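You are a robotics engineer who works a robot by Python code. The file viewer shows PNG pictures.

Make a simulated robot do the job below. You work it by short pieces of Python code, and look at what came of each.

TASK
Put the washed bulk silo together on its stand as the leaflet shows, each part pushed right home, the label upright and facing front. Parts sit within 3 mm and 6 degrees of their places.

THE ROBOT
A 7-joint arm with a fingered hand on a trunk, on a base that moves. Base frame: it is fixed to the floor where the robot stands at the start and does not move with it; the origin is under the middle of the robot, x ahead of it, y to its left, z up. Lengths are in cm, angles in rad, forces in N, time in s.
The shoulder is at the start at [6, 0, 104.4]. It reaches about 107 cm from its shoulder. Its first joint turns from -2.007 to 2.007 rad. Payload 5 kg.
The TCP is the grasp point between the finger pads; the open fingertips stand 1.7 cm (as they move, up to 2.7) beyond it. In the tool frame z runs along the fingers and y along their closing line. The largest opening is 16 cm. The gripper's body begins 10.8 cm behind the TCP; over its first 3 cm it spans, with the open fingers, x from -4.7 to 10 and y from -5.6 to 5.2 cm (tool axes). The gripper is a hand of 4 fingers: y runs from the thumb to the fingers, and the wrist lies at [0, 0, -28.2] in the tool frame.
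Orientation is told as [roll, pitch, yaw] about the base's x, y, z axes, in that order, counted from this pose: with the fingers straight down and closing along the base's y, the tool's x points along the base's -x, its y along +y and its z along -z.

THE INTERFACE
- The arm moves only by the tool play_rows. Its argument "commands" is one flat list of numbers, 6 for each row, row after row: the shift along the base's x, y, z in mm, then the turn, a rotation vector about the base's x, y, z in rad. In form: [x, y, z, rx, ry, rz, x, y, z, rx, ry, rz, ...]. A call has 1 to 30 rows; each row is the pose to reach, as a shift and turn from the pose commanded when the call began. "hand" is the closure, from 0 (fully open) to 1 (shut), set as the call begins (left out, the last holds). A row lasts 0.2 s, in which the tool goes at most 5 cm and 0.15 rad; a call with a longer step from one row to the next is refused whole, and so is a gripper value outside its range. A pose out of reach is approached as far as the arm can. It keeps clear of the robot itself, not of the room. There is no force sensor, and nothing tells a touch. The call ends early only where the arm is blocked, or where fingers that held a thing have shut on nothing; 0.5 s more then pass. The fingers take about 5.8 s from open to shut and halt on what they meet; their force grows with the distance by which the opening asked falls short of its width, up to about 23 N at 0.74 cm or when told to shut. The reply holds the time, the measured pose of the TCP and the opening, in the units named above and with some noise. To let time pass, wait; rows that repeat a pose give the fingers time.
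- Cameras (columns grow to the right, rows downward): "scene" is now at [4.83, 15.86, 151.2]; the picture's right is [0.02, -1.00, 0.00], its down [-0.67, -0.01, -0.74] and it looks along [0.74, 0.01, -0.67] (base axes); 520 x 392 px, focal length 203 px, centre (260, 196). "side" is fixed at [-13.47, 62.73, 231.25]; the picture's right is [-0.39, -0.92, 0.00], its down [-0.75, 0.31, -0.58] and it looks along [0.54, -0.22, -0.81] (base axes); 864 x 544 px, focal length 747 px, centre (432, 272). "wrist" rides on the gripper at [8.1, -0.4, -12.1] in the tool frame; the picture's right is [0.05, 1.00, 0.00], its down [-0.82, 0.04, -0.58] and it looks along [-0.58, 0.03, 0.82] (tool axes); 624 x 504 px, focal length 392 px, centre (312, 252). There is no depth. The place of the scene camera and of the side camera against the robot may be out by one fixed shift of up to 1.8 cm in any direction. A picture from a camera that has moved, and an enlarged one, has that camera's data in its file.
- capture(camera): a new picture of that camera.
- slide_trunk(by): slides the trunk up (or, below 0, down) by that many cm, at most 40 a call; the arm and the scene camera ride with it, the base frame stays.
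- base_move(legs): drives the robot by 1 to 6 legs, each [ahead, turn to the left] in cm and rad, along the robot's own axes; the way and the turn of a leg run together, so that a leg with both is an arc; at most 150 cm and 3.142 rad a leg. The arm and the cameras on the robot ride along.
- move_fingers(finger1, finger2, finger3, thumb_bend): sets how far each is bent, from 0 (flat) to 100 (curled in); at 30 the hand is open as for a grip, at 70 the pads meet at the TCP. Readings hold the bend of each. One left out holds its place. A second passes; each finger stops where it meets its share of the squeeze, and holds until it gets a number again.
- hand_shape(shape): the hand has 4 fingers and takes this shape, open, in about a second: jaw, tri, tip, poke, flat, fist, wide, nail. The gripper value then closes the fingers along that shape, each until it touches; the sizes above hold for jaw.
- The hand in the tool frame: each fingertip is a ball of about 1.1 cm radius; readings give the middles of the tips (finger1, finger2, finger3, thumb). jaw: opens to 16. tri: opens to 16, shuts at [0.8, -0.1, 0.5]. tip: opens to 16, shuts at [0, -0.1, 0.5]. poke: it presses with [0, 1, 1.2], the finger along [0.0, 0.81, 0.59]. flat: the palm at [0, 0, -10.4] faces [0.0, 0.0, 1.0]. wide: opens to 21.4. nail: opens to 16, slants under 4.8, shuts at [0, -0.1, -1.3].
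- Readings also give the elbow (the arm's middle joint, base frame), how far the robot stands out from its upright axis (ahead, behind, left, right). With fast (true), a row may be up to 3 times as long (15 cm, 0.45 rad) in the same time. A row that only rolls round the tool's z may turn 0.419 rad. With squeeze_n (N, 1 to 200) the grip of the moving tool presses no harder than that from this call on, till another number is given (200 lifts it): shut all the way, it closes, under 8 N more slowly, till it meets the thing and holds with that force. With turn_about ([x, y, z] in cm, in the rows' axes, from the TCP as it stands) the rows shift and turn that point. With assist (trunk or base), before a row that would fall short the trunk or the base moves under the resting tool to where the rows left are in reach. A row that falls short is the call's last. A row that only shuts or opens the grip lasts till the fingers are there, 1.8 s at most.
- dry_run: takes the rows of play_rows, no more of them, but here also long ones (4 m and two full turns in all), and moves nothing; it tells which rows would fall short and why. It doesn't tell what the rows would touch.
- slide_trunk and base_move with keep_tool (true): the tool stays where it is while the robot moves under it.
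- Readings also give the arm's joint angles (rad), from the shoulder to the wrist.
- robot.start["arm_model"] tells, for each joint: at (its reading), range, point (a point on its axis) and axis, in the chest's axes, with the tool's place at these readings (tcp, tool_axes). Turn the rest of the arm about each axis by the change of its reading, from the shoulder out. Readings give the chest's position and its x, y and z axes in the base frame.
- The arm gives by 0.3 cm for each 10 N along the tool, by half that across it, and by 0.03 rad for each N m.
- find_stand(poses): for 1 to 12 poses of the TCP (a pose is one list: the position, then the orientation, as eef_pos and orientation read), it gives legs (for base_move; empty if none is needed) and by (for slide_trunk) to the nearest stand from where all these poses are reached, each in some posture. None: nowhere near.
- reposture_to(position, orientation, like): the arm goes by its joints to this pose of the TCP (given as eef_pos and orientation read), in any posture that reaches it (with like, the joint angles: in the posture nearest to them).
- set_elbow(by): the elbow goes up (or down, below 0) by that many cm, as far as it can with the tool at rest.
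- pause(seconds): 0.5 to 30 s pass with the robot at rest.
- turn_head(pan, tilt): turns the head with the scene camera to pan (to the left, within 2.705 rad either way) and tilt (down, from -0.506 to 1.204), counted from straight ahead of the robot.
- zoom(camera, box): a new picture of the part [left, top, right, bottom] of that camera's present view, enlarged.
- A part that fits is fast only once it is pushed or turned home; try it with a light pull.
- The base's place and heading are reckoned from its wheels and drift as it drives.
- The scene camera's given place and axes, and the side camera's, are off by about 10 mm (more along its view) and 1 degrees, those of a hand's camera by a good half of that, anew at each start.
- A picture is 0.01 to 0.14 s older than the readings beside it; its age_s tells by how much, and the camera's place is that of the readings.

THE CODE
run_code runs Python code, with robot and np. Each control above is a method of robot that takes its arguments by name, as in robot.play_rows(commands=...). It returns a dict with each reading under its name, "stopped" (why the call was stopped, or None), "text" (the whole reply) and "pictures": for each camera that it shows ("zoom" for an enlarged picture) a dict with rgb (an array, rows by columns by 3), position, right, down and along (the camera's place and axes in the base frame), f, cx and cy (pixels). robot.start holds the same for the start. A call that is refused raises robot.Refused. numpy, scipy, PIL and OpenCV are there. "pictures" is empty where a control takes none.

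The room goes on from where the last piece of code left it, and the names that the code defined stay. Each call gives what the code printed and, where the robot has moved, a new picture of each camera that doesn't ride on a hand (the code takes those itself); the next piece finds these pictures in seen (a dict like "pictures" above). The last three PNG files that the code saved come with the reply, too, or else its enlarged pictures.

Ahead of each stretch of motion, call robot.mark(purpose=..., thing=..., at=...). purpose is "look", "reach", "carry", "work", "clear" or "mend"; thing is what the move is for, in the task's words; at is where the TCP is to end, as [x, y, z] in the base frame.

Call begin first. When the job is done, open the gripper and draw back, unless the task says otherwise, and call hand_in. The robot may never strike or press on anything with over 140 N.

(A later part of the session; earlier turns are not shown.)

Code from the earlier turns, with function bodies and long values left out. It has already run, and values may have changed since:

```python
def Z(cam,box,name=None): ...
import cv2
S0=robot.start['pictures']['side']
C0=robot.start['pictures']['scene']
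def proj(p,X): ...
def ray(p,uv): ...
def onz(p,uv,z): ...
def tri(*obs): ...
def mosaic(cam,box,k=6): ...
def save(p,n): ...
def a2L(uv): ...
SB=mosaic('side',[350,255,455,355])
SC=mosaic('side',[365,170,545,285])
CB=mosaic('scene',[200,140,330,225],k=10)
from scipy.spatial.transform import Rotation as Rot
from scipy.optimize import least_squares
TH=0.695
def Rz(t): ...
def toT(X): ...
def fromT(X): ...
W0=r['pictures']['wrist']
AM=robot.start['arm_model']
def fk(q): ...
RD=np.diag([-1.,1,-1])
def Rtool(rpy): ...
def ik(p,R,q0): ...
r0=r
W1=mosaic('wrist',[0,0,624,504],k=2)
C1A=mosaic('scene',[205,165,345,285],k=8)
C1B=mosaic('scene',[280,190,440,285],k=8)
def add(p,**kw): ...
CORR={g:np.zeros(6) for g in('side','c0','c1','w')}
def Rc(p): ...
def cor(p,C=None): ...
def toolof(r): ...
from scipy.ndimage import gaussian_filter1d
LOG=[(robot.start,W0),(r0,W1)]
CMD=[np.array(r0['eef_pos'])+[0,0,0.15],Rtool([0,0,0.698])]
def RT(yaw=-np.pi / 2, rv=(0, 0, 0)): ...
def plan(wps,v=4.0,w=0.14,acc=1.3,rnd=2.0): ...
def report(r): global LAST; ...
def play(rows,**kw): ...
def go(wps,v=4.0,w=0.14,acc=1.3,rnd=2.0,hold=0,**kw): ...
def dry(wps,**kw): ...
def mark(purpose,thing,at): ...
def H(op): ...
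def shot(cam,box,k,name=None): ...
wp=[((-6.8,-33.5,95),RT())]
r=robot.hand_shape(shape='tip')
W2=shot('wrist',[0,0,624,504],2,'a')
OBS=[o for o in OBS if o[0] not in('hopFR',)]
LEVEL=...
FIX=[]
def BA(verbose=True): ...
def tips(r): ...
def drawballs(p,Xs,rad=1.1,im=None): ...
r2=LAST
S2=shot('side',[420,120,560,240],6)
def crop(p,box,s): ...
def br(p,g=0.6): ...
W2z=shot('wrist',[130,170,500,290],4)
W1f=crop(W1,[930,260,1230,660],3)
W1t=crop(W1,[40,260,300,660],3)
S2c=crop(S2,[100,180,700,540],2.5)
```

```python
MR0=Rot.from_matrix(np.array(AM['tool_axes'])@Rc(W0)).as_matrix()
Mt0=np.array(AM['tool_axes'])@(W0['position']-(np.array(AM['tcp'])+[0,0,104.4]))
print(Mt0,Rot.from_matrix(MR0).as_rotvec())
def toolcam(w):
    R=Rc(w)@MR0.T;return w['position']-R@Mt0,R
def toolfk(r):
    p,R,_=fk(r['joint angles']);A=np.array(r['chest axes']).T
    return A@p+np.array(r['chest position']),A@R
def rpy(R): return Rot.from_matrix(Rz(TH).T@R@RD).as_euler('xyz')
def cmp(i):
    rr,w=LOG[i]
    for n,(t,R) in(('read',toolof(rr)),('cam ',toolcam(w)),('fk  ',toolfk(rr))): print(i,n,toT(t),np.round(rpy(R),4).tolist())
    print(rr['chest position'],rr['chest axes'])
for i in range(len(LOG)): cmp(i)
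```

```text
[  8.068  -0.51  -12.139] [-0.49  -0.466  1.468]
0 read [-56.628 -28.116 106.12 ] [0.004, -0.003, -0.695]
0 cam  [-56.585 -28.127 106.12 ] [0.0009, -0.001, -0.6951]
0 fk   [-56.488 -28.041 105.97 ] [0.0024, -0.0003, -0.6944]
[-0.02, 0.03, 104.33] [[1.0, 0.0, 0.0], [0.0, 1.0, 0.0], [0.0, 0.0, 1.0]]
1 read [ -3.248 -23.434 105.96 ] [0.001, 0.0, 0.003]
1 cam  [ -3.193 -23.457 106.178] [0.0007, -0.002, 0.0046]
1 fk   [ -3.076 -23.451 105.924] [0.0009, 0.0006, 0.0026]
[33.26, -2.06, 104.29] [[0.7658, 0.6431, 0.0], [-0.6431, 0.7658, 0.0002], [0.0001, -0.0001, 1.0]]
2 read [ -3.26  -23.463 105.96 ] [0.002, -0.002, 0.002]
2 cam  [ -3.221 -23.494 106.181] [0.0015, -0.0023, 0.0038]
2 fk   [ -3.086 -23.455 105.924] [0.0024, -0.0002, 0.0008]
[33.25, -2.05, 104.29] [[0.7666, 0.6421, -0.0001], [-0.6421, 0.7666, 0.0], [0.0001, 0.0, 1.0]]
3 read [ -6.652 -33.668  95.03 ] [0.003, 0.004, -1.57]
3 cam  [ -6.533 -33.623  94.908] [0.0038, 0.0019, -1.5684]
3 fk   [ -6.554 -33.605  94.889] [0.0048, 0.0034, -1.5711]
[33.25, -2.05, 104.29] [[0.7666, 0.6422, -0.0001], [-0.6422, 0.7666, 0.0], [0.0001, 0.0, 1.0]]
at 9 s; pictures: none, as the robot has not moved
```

```python
W1['i']=1;W2['i']=3;W2z['i']=3;W1f['i']=1;W1t['i']=1;S2c['i']=3;C1B['i']=1
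SIL=[(W2z,1,[(1086,255),(1093,222),(1120,181),(1150,164),(1095,295),(1112,317)]),
(W2z,3,[(379,220),(371,178),(350,140),(318,110),(366,260)]),
(W1f,0,[(360,250),(375,200),(420,135),(470,102),(367,310)]),(W1f,1,[(207,640),(222,582),(265,537),(330,511)]),(W1f,2,[(81,970),(95,910),(140,862),(200,845)]),
(W1t,3,[(620,535),(605,465),(560,400),(470,347),(612,615)]),
(S2c,0,[(105,472),(130,492),(160,497)]),(S2c,2,[(272,235),(298,254),(325,257)]),(S2c,1,[(705,548),(695,585),(665,608),(697,515)]),(S2c,3,[(1112,745),(1120,785),(1150,818)]),
(C1B,0,[(742.5,205),(725,199),(762,200)]),(C1B,1,[(711,148),(695,145),(727,145)]),(C1B,3,[(1182.5,149),(1141.5,114),(1155,140),(1207,145)])]
DP={}   # per stop: correction of the tool pose (base axes), shift and turn about the TCP
def tool(i,D=None):
    t,R=toolcam(LOG[i][1]);d=(DP if D is None else D).get(i)
    if d is None: return t,R
    return t+d[:3],Rot.from_rotvec(d[3:]).as_matrix()@R
def cor(p,C=None,D=None):
    c=(C or CORR)[p['g']];q=dict(p)
    if p['g']=='w':
        t,Rt=tool(p['i'],D);R=Rt@MR0;o=t+Rt@Mt0
    else: R=Rc(p);o=np.array(p['position'])
    q['position']=o+R@c[:3];R2=R@Rot.from_rotvec(c[3:]).as_matrix()
    q['right'],q['down'],q['along']=R2.T;return q
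def shot(cam,box,k,name=None,g=None):
    p=mosaic(cam,box,k);p['g']={'wrist':'w','scene':'c1','side':'side'}[cam];p['i']=len(LOG)-1
    if name: save(br(p,g) if g else p,name)
    return p
def rays(q,uv):
    uv=np.array(uv,float);d=q['along']+(uv[:,:1]-q['cx'])/q['f']*q['right']+(uv[:,1:]-q['cy'])/q['f']*q['down']
    return d/np.linalg.norm(d,axis=1)[:,None]
RAD=np.array([1.1,1.2])
def BA(verbose=True,sp=0.07,sr=0.0015):
    global RAD
    names=sorted({k for k,_,_ in OBS if sum(o[0]==k for o in OBS)>1});gs=list(CORR)
    X0=[tri(*[(cor(p),uv) for k,p,uv in OBS if k==n])[0] for n in names]
    st=sorted({p['i'] for _,p,_ in OBS if p['g']=='w'}|{p['i'] for p,_,_ in SIL})
    views={}
    for k,p,uv in OBS:
        if k in names: views.setdefault(id(p),(p,[],[]));views[id(p)][1].append(names.index(k));views[id(p)][2].append(uv)
    lv=[[names.index(n) for n in l if n in names] for l in LEVEL];ng=6*len(gs);ns=6*len(st)
    def un(x): return {g:x[6*i:6*i+6] for i,g in enumerate(gs)},{s:x[ng+6*i:ng+6*i+6] for i,s in enumerate(st)},x[ng+ns:ng+ns+2],x[ng+ns+2:].reshape(-1,3)
    def sil(C,D,rad):
        out=[]
        for p,j,uv in SIL:
            q=cor(p,C,D);t,R=tool(p['i'],D);Y=t+R@np.array(LOG[p['i']][0]['fingertips'][j])
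            out.append(np.linalg.norm(np.cross(rays(q,uv),Y-q['position']),axis=1)-rad[int(j==3)])
        return out
    def f(x):
        C,D,rad,X=un(x);res=[]
        for p,ii,uv in views.values(): res.append((proj(cor(p,C,D),X[ii])-np.array(uv)).ravel()/1.0)
        for g in gs: res.append(C[g]/(np.r_[.6,.6,1,[.012]*3] if g=='w' else np.r_[[2]*3,[.025]*3]))
        for l in lv: res.append((X[l,2]-X[l,2].mean())/0.03)
        for s in st: res.append(D[s]/np.r_[[sp]*3,[sr]*3])
        res+= [e/0.06 for e in sil(C,D,rad)];res.append((rad-[1.1,1.2])/0.03)
        return np.concatenate(res)
    s=least_squares(f,np.r_[np.concatenate([CORR[g] for g in gs]),np.concatenate([DP.get(i,np.zeros(6)) for i in st]),RAD,np.ravel(X0)],loss='soft_l1',f_scale=2,x_scale='jac')
    C,D,RAD,X=un(s.x);CORR.update(C);DP.update(D)
    for k,v in list(C.items())+list(D.items()): print(k,v)
    print('rad',RAD,'sil',[round(float(e.mean()),2) for e in sil(C,D,RAD)])
    X=dict(zip(names,X))
    if verbose:
        for n in names: print(n,toT(X[n]),[round(float(np.linalg.norm(proj(cor(p),X[n])-uv)),1) for k,p,uv in OBS if k==n])
    return X
P1=BA()
def tips(i=-1):
    i=i%len(LOG);t,R=tool(i);return t+np.array(LOG[i][0]['fingertips'])@R.T
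save(drawballs(W2z,tips(3)),'a');save(drawballs(S2c,tips(3)),'b')
```

```text
side [-0.303 -0.258 -0.237  0.007 -0.001 -0.006]
c0 [-0.41  -0.491  1.65   0.003  0.001  0.008]
c1 [ 0.177 -0.621  1.844  0.001  0.002  0.012]
w [-0.108  0.459 -1.315  0.008  0.003 -0.011]
1 [ 0.017  0.044 -0.068 -0.    -0.     0.001]
3 [-0.021 -0.047  0.07  -0.     0.    -0.001]
rad [1.071 1.205] sil [-0.01, -0.01, -0.0, 0.02, 0.03, -0.01, -0.02, -0.03, -0.04, 0.01, 0.01, 0.01, 0.02]
axtip [  0.994 -21.517  83.065] [0.2, 0.9, 0.2, 0.7]
boltBL [ 8.113  5.767 81.107] [0.6, 0.2, 0.8]
boltFL [-3.88   5.829 81.115] [0.2, 0.7, 0.5]
boltFR [-3.968 -7.435 81.11 ] [0.2, 0.6, 0.3, 0.3]
clip [ 1.722 20.104 85.657] [1.1, 0.7, 4.2]
hBL [-1.971 34.362 89.226] [1.3, 0.2, 1.5]
hBR [-1.918 27.189 89.059] [0.2, 0.7, 0.7]
hFL [-7.867 34.34  89.43 ] [0.8, 1.0, 0.2]
hFLb [-7.725 34.389 80.722] [0.5, 1.0, 1.5]
hFR [-7.693 27.223 89.144] [1.7, 1.1, 3.5]
hFRb [-7.713 27.282 80.552] [1.5, 0.6, 1.1]
hopBL [19.821 34.214 98.793] [0.2, 1.0, 1.3]
hopBR [19.799 22.188 98.633] [2.0, 2.0, 0.2]
hopFL [ 9.954 34.223 98.724] [0.2, 0.2, 0.3]
labL [-7.046 23.747 86.702] [0.1, 0.1, 0.1]
labR [-7.156 16.849 86.736] [1.1, 0.3, 1.7]
lidBL [ 18.37  -25.45   81.482] [0.4, 0.9, 0.5, 1.1]
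lidBR [ 18.488 -35.494  81.487] [0.2, 0.7, 0.4]
lidFL [  6.422 -25.645  81.482] [1.2, 0.7, 0.8, 1.4, 0.8]
lidFR [  6.549 -35.572  81.488] [0.7, 0.4, 0.9, 0.5, 1.2]
mbB [  7.829 -41.343  81.09 ] [0.3, 0.4, 0.2, 0.3]
mbF [ -4.181 -41.326  81.086] [0.5, 0.6, 0.7, 0.3]
mlBL [21.242 36.614 80.397] [0.7, 1.3]
mlFL [-11.7    36.768  80.381] [0.7, 1.3, 1.0]
mlFR [-11.795  14.891  80.374] [0.7, 0.6, 0.9]
mrBL [ 20.856 -19.51   80.378] [0.5, 1.2, 0.6, 0.3]
mrBR [ 20.742 -38.476  80.386] [0.5, 0.7, 0.9]
mrFL [-12.034 -19.361  80.391] [1.3, 1.5, 2.7]
mrFR [-12.082 -38.342  80.389] [0.0, 0.4, 0.7, 0.3]
plBL [ 8.125  4.333 88.684] [0.2, 0.7, 0.3]
plBR [ 8.079 -6.068 88.683] [0.3, 0.3, 0.3, 0.4]
plFL [-3.367  4.374 88.69 ] [0.5, 1.0, 0.5]
plFR [-3.387 -6.035 88.662] [0.2, 0.8, 0.6, 0.5]
rimBL [ 4.621  3.265 89.471] [0.6, 1.1, 0.3]
rimBR [ 4.585 -5.026 89.464] [0.4, 0.6, 0.9]
rimFL [-2.332  3.274 89.463] [0.5, 2.1, 2.3]
rimFR [-2.351 -4.963 89.453] [0.3, 2.4, 1.0]
rotL [ -7.071 -22.305  83.053] [0.4, 0.6, 0.6]
spout [ -7.091 -34.338  86.412] [0.7, 0.5, 2.9, 0.5, 1.8]
at 9 s; pictures: a.png, b.png
```

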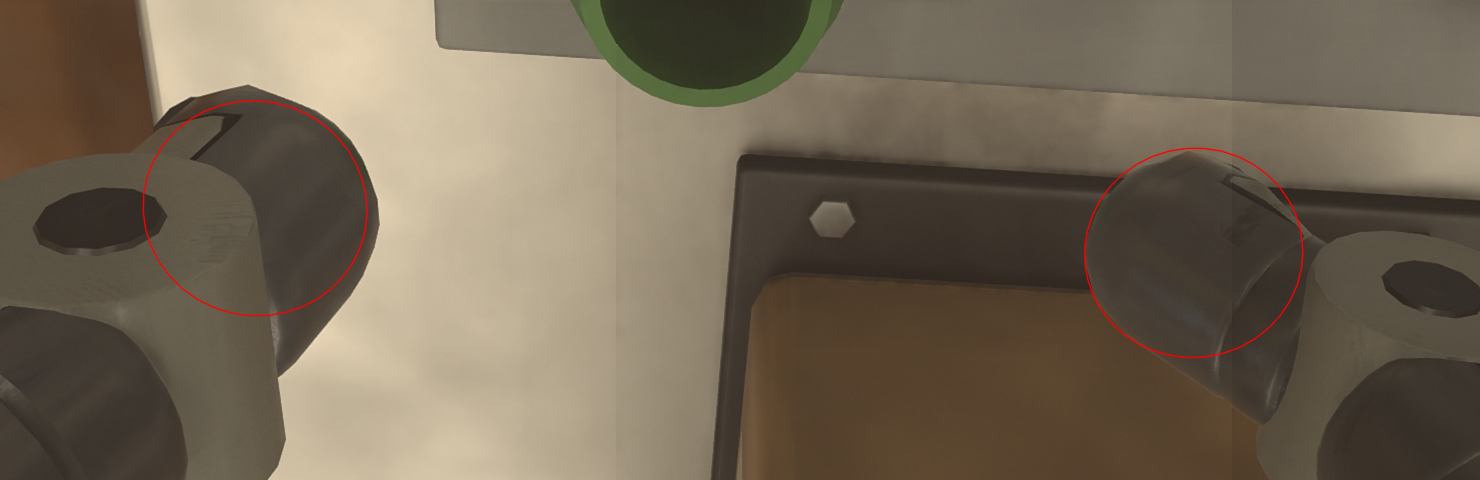

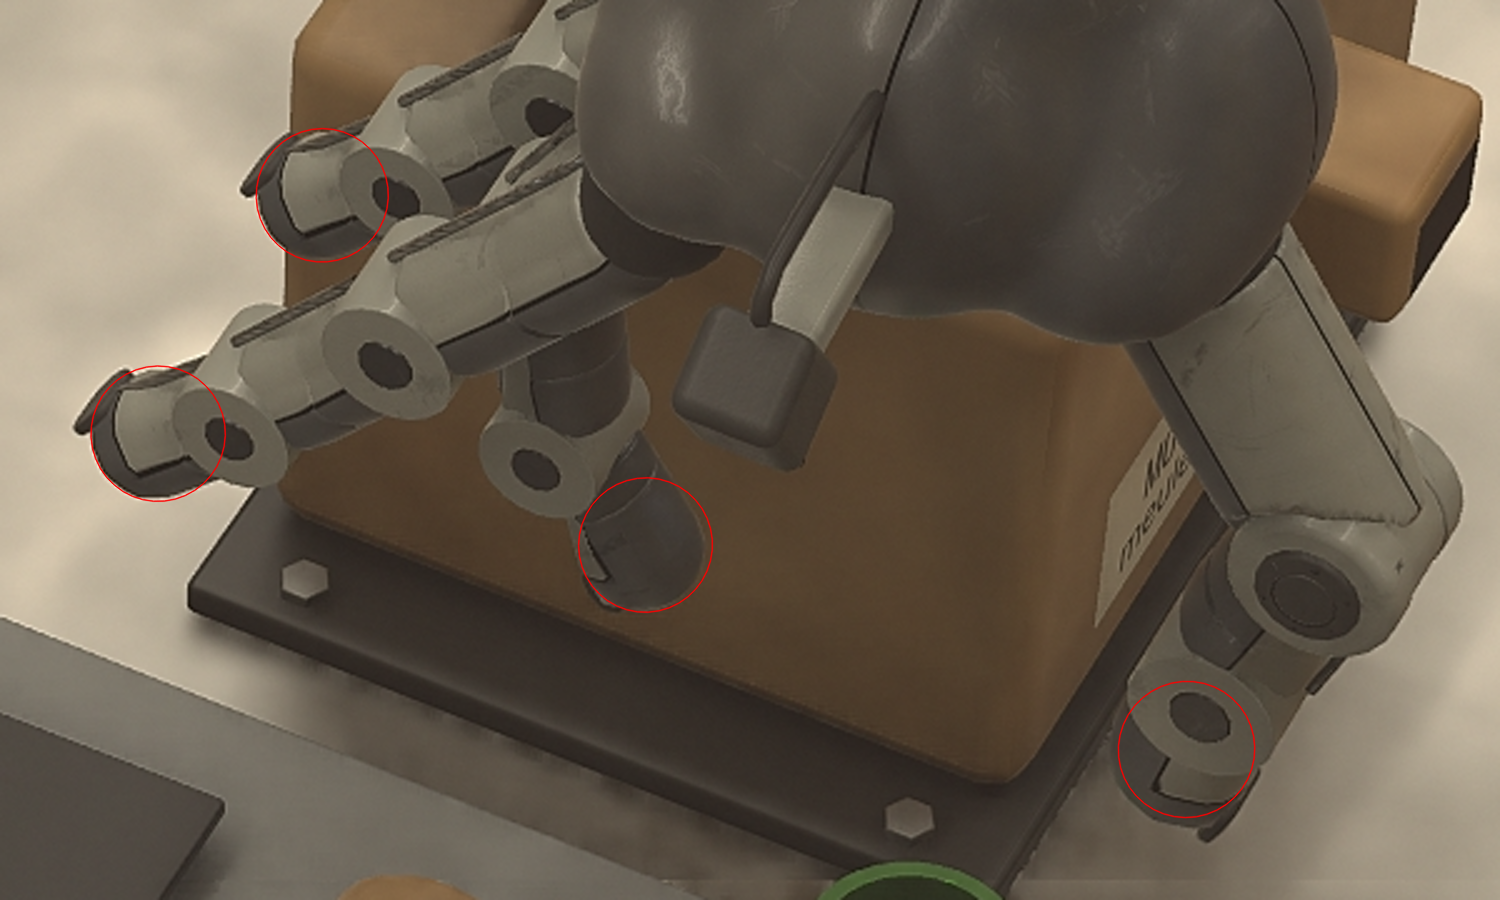

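```python
from scipy.ndimage import map_coordinates,gaussian_filter
def circ(c,r,ax=2,a0=0,a1=2*np.pi,n=48):
    t=np.linspace(a0,a1,n);Z=np.zeros((n,3));i,j=[(1,2),(0,2),(0,1)][ax];Z[:,i]=r*np.cos(t);Z[:,j]=r*np.sin(t);return Z+np.array(c,float)
def seg(a,b,n=14,m=0.0):
    t=np.linspace(m,1-m,n)[:,None];return np.array(a,float)*(1-t)+np.array(b,float)*t
def rect(hu,hv,z,c=(0,0),m=0.0):
    P=[(c[0]+su*hu,c[1]+sv*hv,z) for su,sv in((-1,-1),(-1,1),(1,1),(1,-1))];return [seg(P[i],P[(i+1)%4],m=m) for i in range(4)] # front,left,back,right
def boxw(lo,hi):
    c=((lo[0]+hi[0])/2,(lo[1]+hi[1])/2);hu=(hi[0]-lo[0])/2;hv=(hi[1]-lo[1])/2
    return rect(hu,hv,lo[2],c)+rect(hu,hv,hi[2],c)+[seg((x,y,lo[2]),(x,y,hi[2])) for x in(lo[0],hi[0]) for y in(lo[1],hi[1])]
def place(cs,t,rv=(0,0,0)):
    R=Rot.from_rotvec(rv).as_matrix();return [c@R.T+np.array(t) for c in cs]
def pj(p,X): return proj(cor(p),fromT(X))
def over(p,cs,s=2,pad=30,g=0.7,col=(255,0,0),size=None):
    uv=np.concatenate([pj(p,c) for c in cs]);Hh,Ww=p['rgb'].shape[:2]
    bx=[max(0,uv[:,0].min()-pad),max(0,uv[:,1].min()-pad),min(Ww,uv[:,0].max()+pad),min(Hh,uv[:,1].max()+pad)]
    if size: s=size/max(bx[2]-bx[0],bx[3]-bx[1])
    q=crop(p,bx,s);im=br(q,g)
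    for c in cs: cv2.polylines(im,[np.round(pj(q,c)*16).astype(np.int32)],False,col,1,cv2.LINE_AA,4)
    return im
def hs(*ims):
    h=max(i.shape[0] for i in ims);return np.hstack([np.pad(i,((0,h-i.shape[0]),(0,4),(0,0))) for i in ims])
def snap(p,uv,rg,thr=2.0):
    if 'sm' not in p or p['sm'].shape!=p['rgb'].shape: p['sm']=gaussian_filter(br(p,0.6).astype(np.float32),(0.8,0.8,0))
    tg=np.gradient(uv,axis=0);tg/=np.linalg.norm(tg,axis=1)[:,None]+1e-9;nm=np.c_[-tg[:,1],tg[:,0]]
    o=np.arange(-rg-1,rg+1.01,0.25);V=0
    for k in(-1.5,0,1.5):
        P=uv[:,None]+o[None,:,None]*nm[:,None]+k*tg[:,None]
        V=V+np.stack([map_coordinates(p['sm'][...,c],[P[...,1],P[...,0]],order=1,mode='nearest') for c in range(3)],-1)/3
    G=np.linalg.norm(V[:,8:]-V[:,:-8],axis=2)/2/1.73;oo=o[4:-4]
    j=(G*np.exp(-.5*(oo/rg/1.2)**2)).argmax(1);Hh,Ww=p['rgb'].shape[:2]
    ok=(G[np.arange(len(j)),j]>thr)&(j>0)&(j<len(oo)-1)&(uv[:,0]>3)&(uv[:,1]>3)&(uv[:,0]<Ww-4)&(uv[:,1]<Hh-4)
    return uv+oo[j][:,None]*nm,nm,ok
def efit(model,x0,views,sig,rgs=(6,4,3,2.5),thr=2.0):
    # model(x,k) -> curves seen in view k
    x0=np.array(x0,float);x=x0.copy();qs=[cor(p) for p in views]
    for rg in rgs:
        E=[[snap(p,proj(q,fromT(c)),rg,thr) for c in model(x,k)] for k,(p,q) in enumerate(zip(views,qs))]
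        def rs(y): return [np.concatenate([((proj(q,fromT(c))-e[0])*e[1]).sum(1)[e[2]] for c,e in zip(model(y,k),E[k])]) for k,q in enumerate(qs)]
        x=least_squares(lambda y:np.concatenate(rs(y)+[(y-x0)/np.array(sig)]),x,loss='soft_l1',f_scale=0.7,x_scale=np.array(sig)).x
    print('fit',x,[(len(e),round(float(np.median(abs(e))),2)) for e in rs(x)]);return x
def T3(*obs):
    X,e=tri(*[(cor(p),uv) for p,uv in obs]);return toT(X),e
def onT(p,uv,ax,val):
    o,d=ray(cor(p),uv);o=toT(o);d=d@Rz(TH);return o+d*(val-o[ax])/d[ax]
m=lambda x,k:[circ(x[:3],x[3]),circ(x[:3],x[4])]
xs=efit(m,[-7.09,-34.34,86.41,1.8,1.5],[SC,C1B,W1,W2],[1]*5)
sp=m(xs,0)+[circ([xs[0],xs[1],z],r_) for z,r_ in((84.9,2.2),(84.6,2.2),(80.4,1.8))]
save(hs(*[over(p,sp,size=480) for p in(SC,C1B,CB,W2)]),'a')
ms=lambda x,k:place(rect(x[4],x[5],0,m=.1)+rect(x[6],x[7],0,m=.1)+[circ((0,0,-x[8]),x[9])],x[:3],(0,0,x[3]))
xst=efit(ms,[1.13,-0.86,89.46,0,3.5,4.15,3.1,3.75,0.8,2.0],[SB,C1A,CB],[1,1,1,.05]+[1]*6,rgs=(3,2.5,2))
save(hs(*[over(p,ms(xst,0),size=620) for p in(SB,C1A,CB)]),'b')
```

```text
fit [ -7.037 -34.442  86.291   1.585   1.585] [(96, 0.47), (96, 0.24), (96, 0.25), (96, 0.48)]
fit [ 1.127 -0.823 89.544 -0.005  3.456  4.168  2.995  3.705  0.8    1.981] [(160, 0.04), (160, 0.24), (157, 0.22)]
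at 9 s; pictures: a.png, b.png
```

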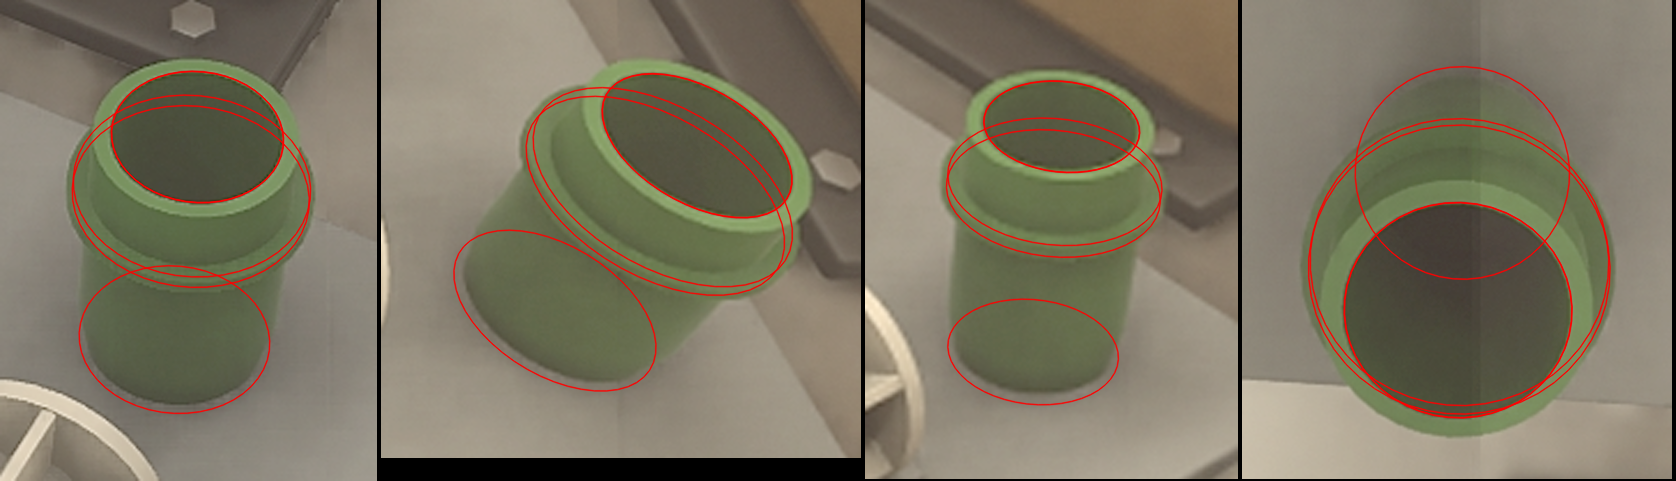

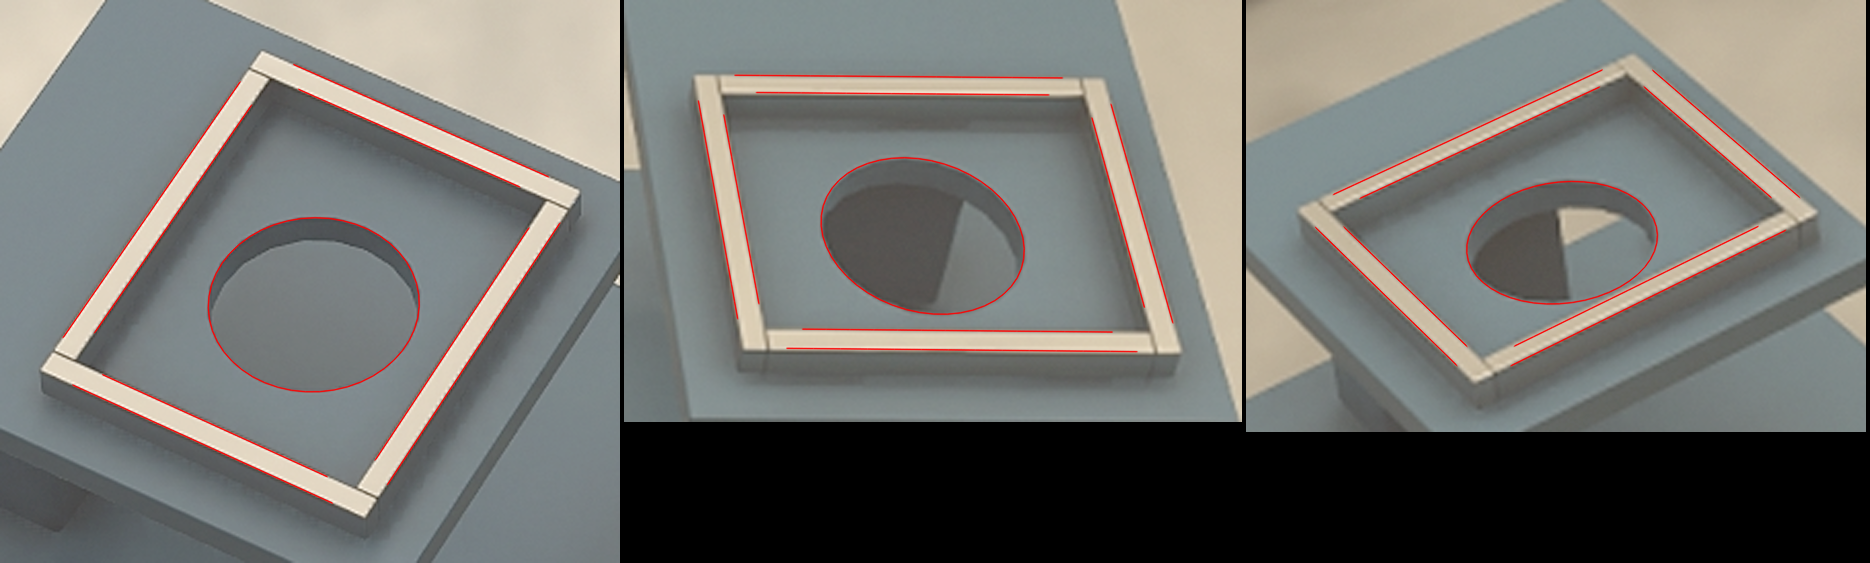

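```python
YW=-np.pi/2-0.005
def best(i=-1):
    i=i%len(LOG);rr,w=LOG[i];L=[toolof(rr),toolcam(w),toolfk(rr)]
    return np.average([l[0] for l in L],0,[1,2,1]),Rot.from_matrix([l[1] for l in L]).mean([1,2,1]).as_matrix()
def sync(): CMD[0],CMD[1]=tool(len(LOG)-1)
sync()
mark('reach','spout',(-6.94,-34.44,86.3))
go([((-6.94,-34.44,86.3),RT(YW))],hand=H(5.0))
cmp(-1)
W3=shot('wrist',[160,100,480,350],3);S3=shot('side',[450,160,560,245],6)
sp=[circ(xs[:3],1.585),circ(xs[:3],1.9)]+[circ([xs[0],xs[1],84.9],2.3)]
def ov(p,cs,balls=None,g=0.7):
    im=br(p,g)
    for c in cs: cv2.polylines(im,[np.round(pj(p,c)*16).astype(np.int32)],False,(255,0,0),1,cv2.LINE_AA,4)
    if balls is not None: drawballs(p,tips(p['i'])[balls],im=im)
    return im
save(hs(ov(W3,sp,[1,3]),ov(S3,sp,[0,1,2,3])),'a')
x=efit(lambda x,k:[circ(x[:3],1.585)],xs[:3],[W3],[1]*3,rgs=(12,6,3));print(toT(tips()))
```

```text
stop None | T [ -6.875 -34.264  86.23 ] cmd [ -6.94 -34.44  86.3 ] rot err [-0.006  0.005 -0.003] open 4.9 clock 10.5
  tips [[3.05, 11.5, -0.7], [-0.11, 3.45, 0.55], [-2.96, 11.66, -0.78], [0.08, -3.72, 0.43]] bend [8.0, 58.0, 8.0, 58.0] q [0.574, 0.546, -0.188, 1.693, -0.173, 1.068, -1.082] chest z 104.29
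-1 read [ -6.875 -34.264  86.23 ] [-0.005, -0.006, -1.579]
-1 cam  [ -6.847 -34.333  86.354] [-0.0052, -0.0056, -1.5787]
-1 fk   [ -6.91  -34.27   86.277] [-0.0039, -0.0055, -1.5794]
[33.26, -2.05, 104.29] [[0.7666, 0.6422, -0.0001], [-0.6422, 0.7666, 0.0], [0.0001, 0.0, 1.0]]
fit [ -6.967 -34.538  86.379] [(48, 0.07)]
[[  4.68  -31.371  86.978]
 [ -3.401 -34.474  85.787]
 [  4.793 -37.382  87.091]
 [-10.569 -34.226  85.943]]
at 10 s; pictures: scene, side, a.png
```

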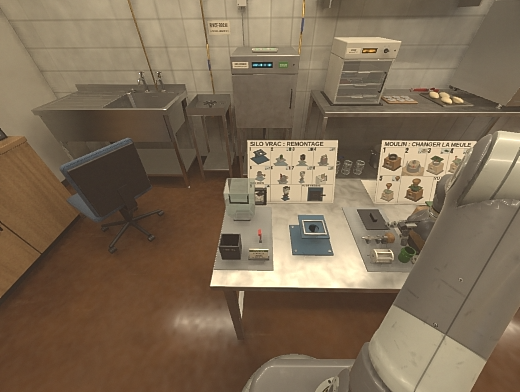

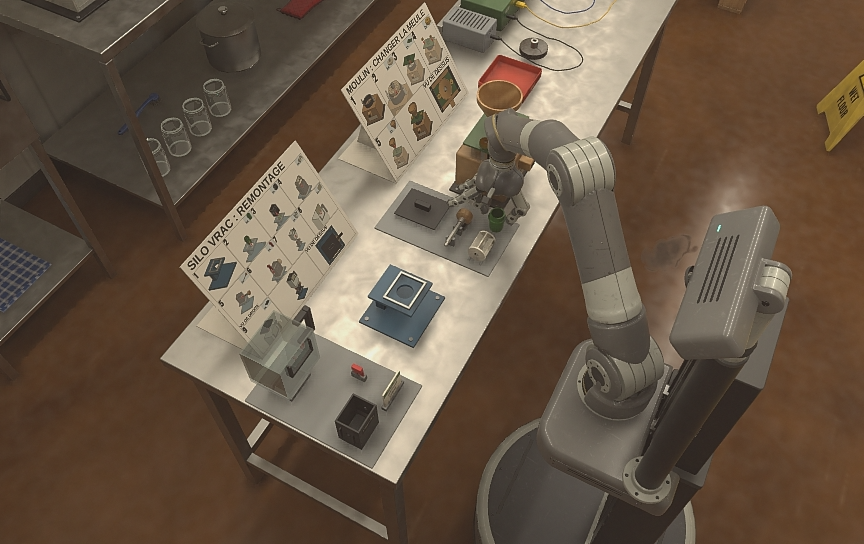

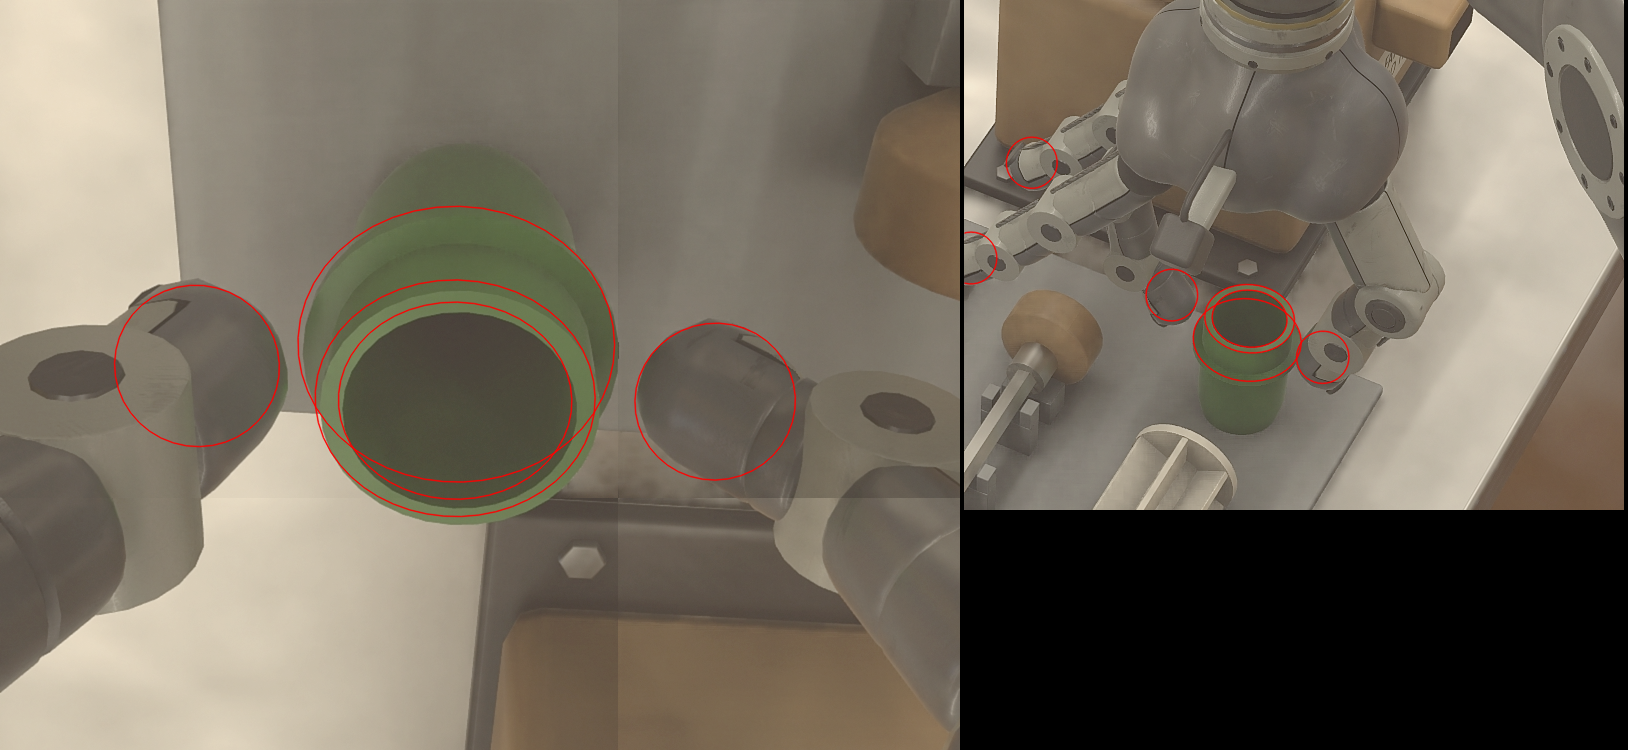

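```python
def rel(d,rv=None,**kw):
    p=toT(CMD[0])+np.array(d,float)
    return go([(p,Rot.from_rotvec(Rz(TH)@np.array(rv,float)).as_matrix()@CMD[1] if rv is not None else CMD[1])],**kw)
rel((0,-0.18,0),hold=5,hand=1.0,squeeze_n=12)
cmp(-1)
W4=shot('wrist',[160,100,480,350],3)
x=efit(lambda x,k:[circ(x[:3],1.585)],xs[:3],[W4],[1]*3,rgs=(12,6,3));print(toT(tips()))
save(ov(W4,sp,[1,3]),'a')
```

```text
stop None | T [ -7.112 -34.392  86.41 ] cmd [ -6.94 -34.62  86.3 ] rot err [-0.006  0.005 -0.003] open 3.37 clock 12.2
  tips [[2.97, 10.53, 0.07], [-0.01, 2.69, 0.6], [-3.0, 10.8, -0.11], [-0.01, -2.94, 0.4]] bend [16.0, 62.0, 16.0, 62.0] q [0.578, 0.548, -0.188, 1.691, -0.173, 1.068, -1.086] chest z 104.29
-1 read [ -7.112 -34.392  86.41 ] [-0.005, -0.006, -1.579]
-1 cam  [ -6.983 -34.442  86.36 ] [-0.0034, -0.0074, -1.5781]
-1 fk   [ -7.025 -34.484  86.236] [-0.004, -0.0057, -1.5793]
[33.25, -2.06, 104.29] [[0.7666, 0.6422, 0.0], [-0.6422, 0.7666, 0.0], [0.0, 0.0, 1.0]]
fit [ -7.014 -34.442  86.397] [(48, 0.5)]
[[  3.568 -31.55   86.233]
 [ -4.296 -34.476  85.751]
 [  3.795 -37.52   86.456]
 [ -9.925 -34.433  85.97 ]]
at 12 s; pictures: scene, side, a.png
```

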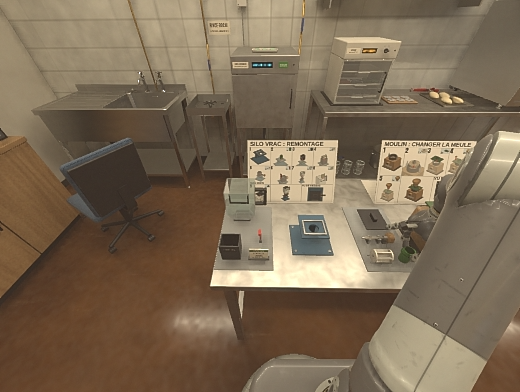

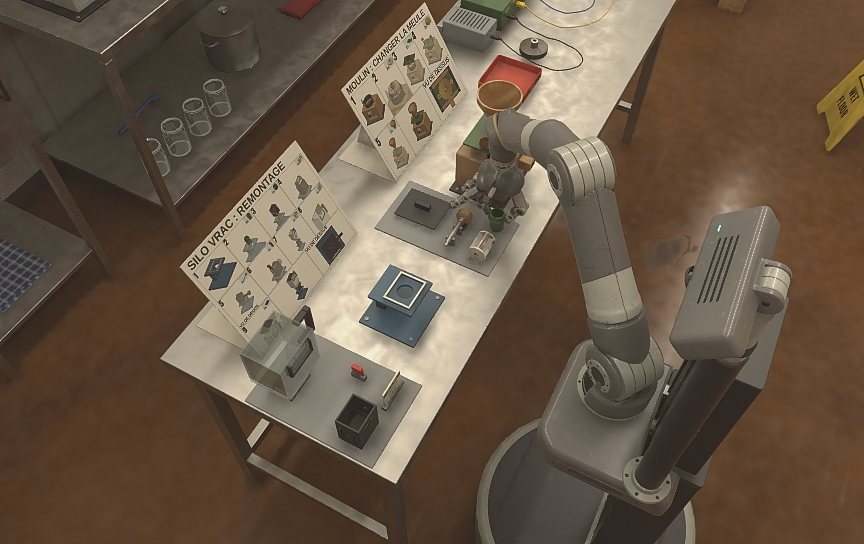

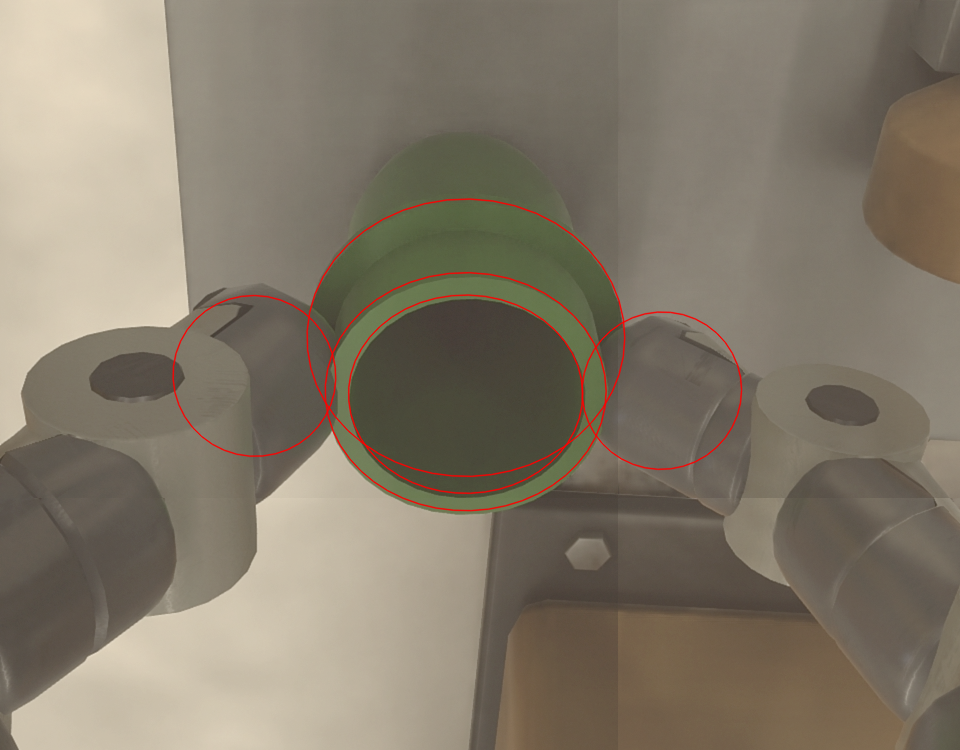

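```python
U0,V0=1.127,-0.823
mark('carry','spout',(U0+.05,V0,90.5))
go([(-6.94,-34.6,93),(-4,-22,98),(U0+.05,V0,98.5),(U0+.05,V0,95.5)],rnd=1.5)
cmp(-1)
W5=shot('wrist',[100,0,540,350],3);S5=shot('side',[350,235,455,355],6);C5=shot('scene',[285,190,350,260],8)
st=ms(xst,0)
save(ov(W5,st,[1,3]),'a');save(hs(ov(S5,st,[0,1,2,3]),ov(C5,st,[0,1,2,3])),'b')
```

```text
clock: 14.8
eef_pos: [83.35, 22.98, 98.04]
orientation: [-0.006, -0.007, -0.885]
opening: 1.07
shape: tip
bend: [5.0, 68.0, 2.0, 67.0]
fingertips: [[2.99, 11.96, -1.04], [-0.02, 1.42, 0.56], [-2.93, 12.36, -1.43], [-0.02, -1.97, 0.4]]
joint angles: [0.182, 0.255, -0.087, 1.796, -0.346, 1.29, -0.621]
elbow: [49.8, 8.46, 140.73]
joints allow a turn about the tool's z of: [5.411, -2.443]
trunk travel left (down, up): [-65.3, 33.7]
robot x, y, heading: [33.03, -2.35, 0.697]
stands out: [68.3, 30.2, 34.5, 34.5]
chest position: [33.26, -2.07, 104.29]
chest axes: [[0.7666, 0.6421, 0.0], [-0.6421, 0.7666, 0.0003], [0.0002, -0.0002, 1.0]]
head pan, tilt: [0.019, 0.733]
stopped in row 11: the held thing left the tool; the commanded pose is now the measured one
stop stopped in row 11: the held thing left the tool; the commanded pose is now the measured one | T [-1.084 -9.797 98.04 ] cmd [ 1.177 -0.823 95.5  ] rot err [-0.007  0.006 -0.004] open 1.07 clock 14.8
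  tips [[2.99, 11.96, -1.04], [-0.02, 1.42, 0.56], [-2.93, 12.36, -1.43], [-0.02, -1.97, 0.4]] bend [5.0, 68.0, 2.0, 67.0] q [0.182, 0.255, -0.087, 1.796, -0.346, 1.29, -0.621] chest z 104.29
-1 read [-1.084 -9.797 98.04 ] [-0.006, -0.007, -1.58]
-1 cam  [-1.061 -9.845 98.097] [-0.0045, -0.0083, -1.5778]
-1 fk   [-1.146 -9.824 97.951] [-0.0058, -0.008, -1.5802]
[33.26, -2.07, 104.29] [[0.7666, 0.6421, 0.0], [-0.6421, 0.7666, 0.0003], [0.0002, -0.0002, 1.0]]
at 15 s; pictures: scene, side, a.png, b.png
```

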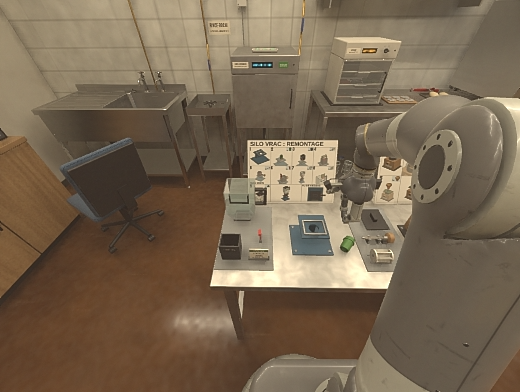

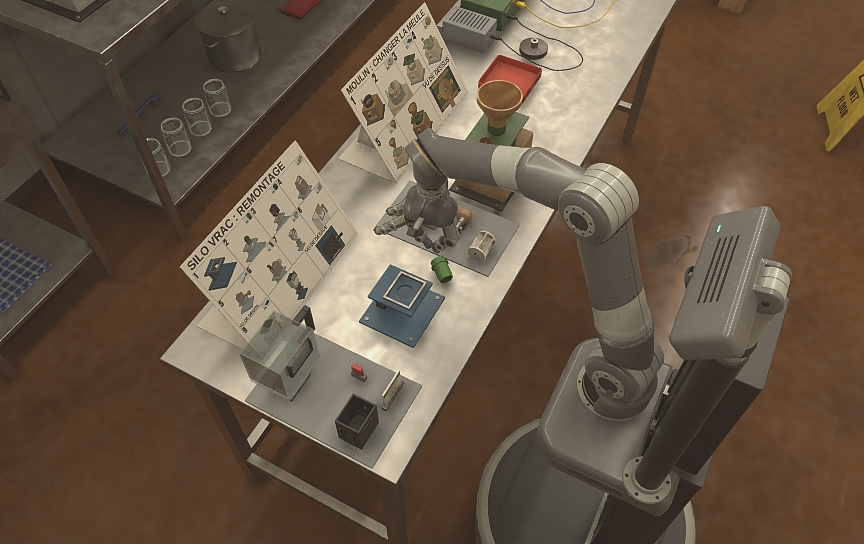

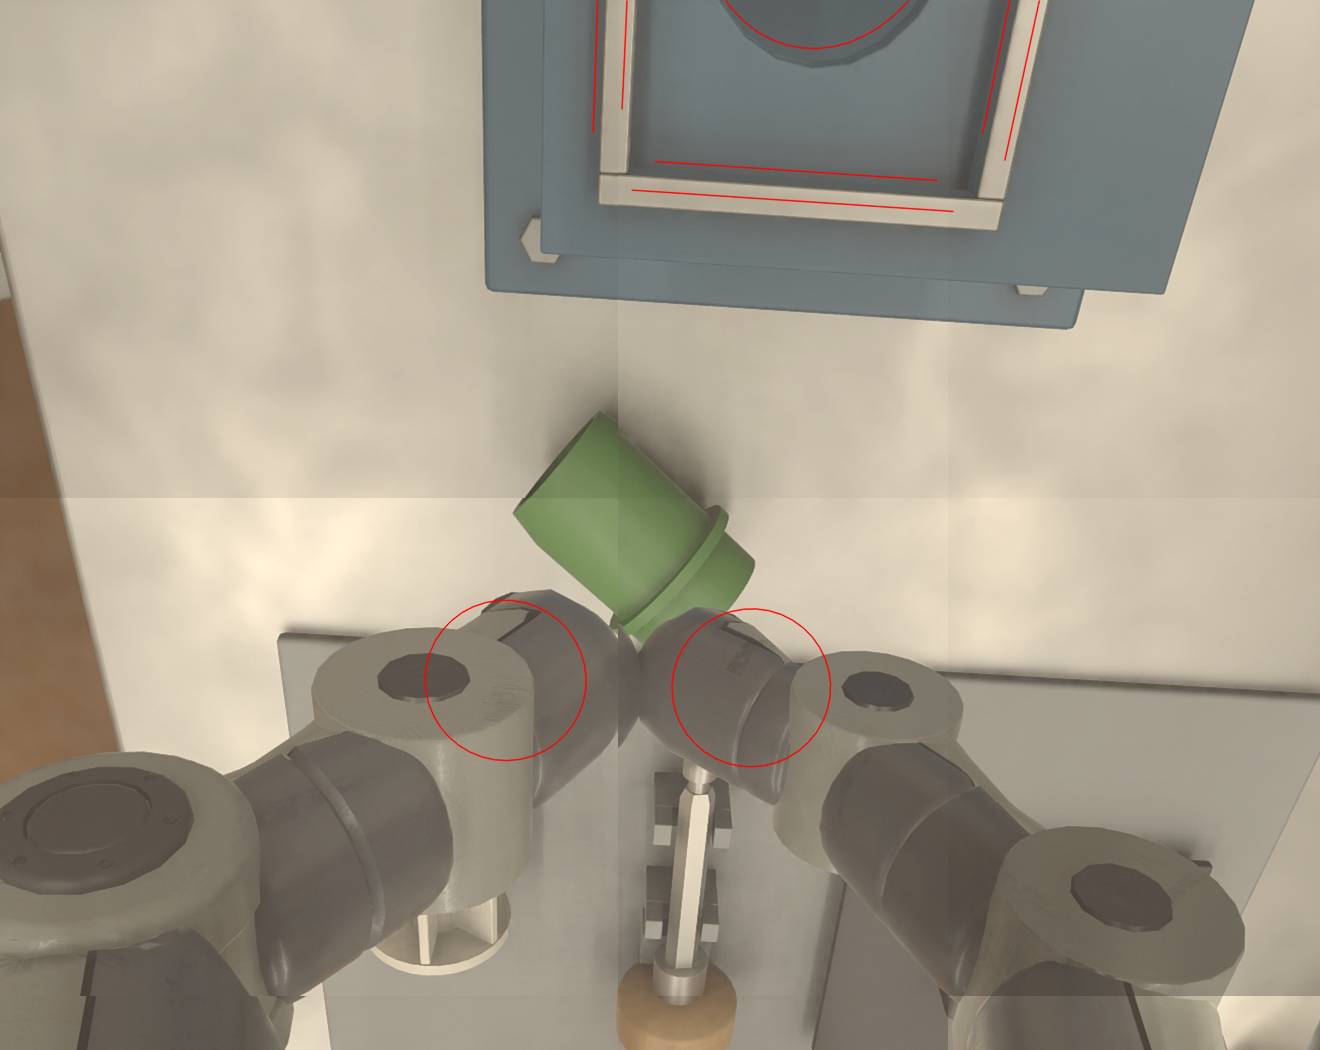

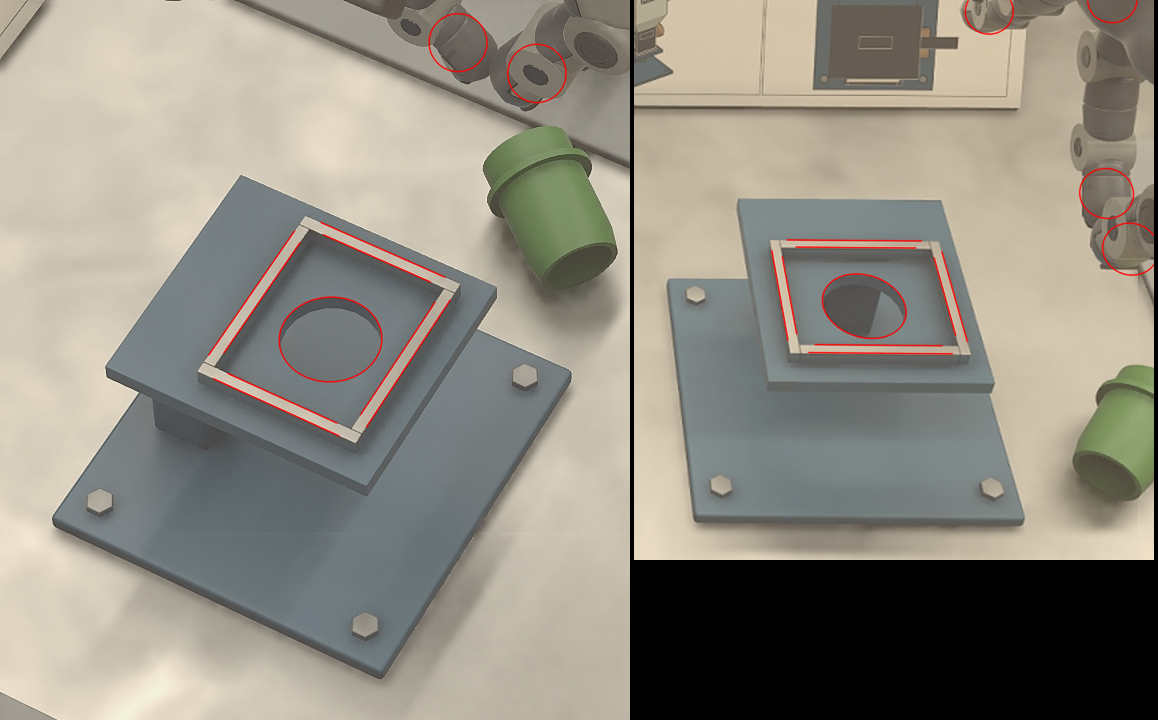

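```python
w=robot.capture(camera='wrist')['pictures']['wrist'];w['g']='w';LOG.append((LAST,w));cmp(-1);sync()
W6=shot('wrist',[100,0,540,400],3,'a',0.7);S6=shot('side',[365,170,545,300],6);C6=shot('scene',[320,195,410,280],8)
save(hs(br(S6,.7),br(C6,.7)),'b')
d=np.abs(S6['rgb'][:690].astype(int)-SC['rgb']).astype(np.uint8);save(hs(d[200:,400:900],SC['rgb'][200:,400:900],S6['rgb'][200:690,400:900]),'c')
```

```text
-1 read [-1.084 -9.797 98.04 ] [-0.006, -0.007, -1.58]
-1 cam  [-1.062 -9.846 98.103] [-0.0045, -0.0067, -1.5774]
-1 fk   [-1.146 -9.824 97.951] [-0.0058, -0.008, -1.5802]
[33.26, -2.07, 104.29] [[0.7666, 0.6421, 0.0], [-0.6421, 0.7666, 0.0003], [0.0002, -0.0002, 1.0]]
at 15 s; pictures: a.png, b.png, c.png
```

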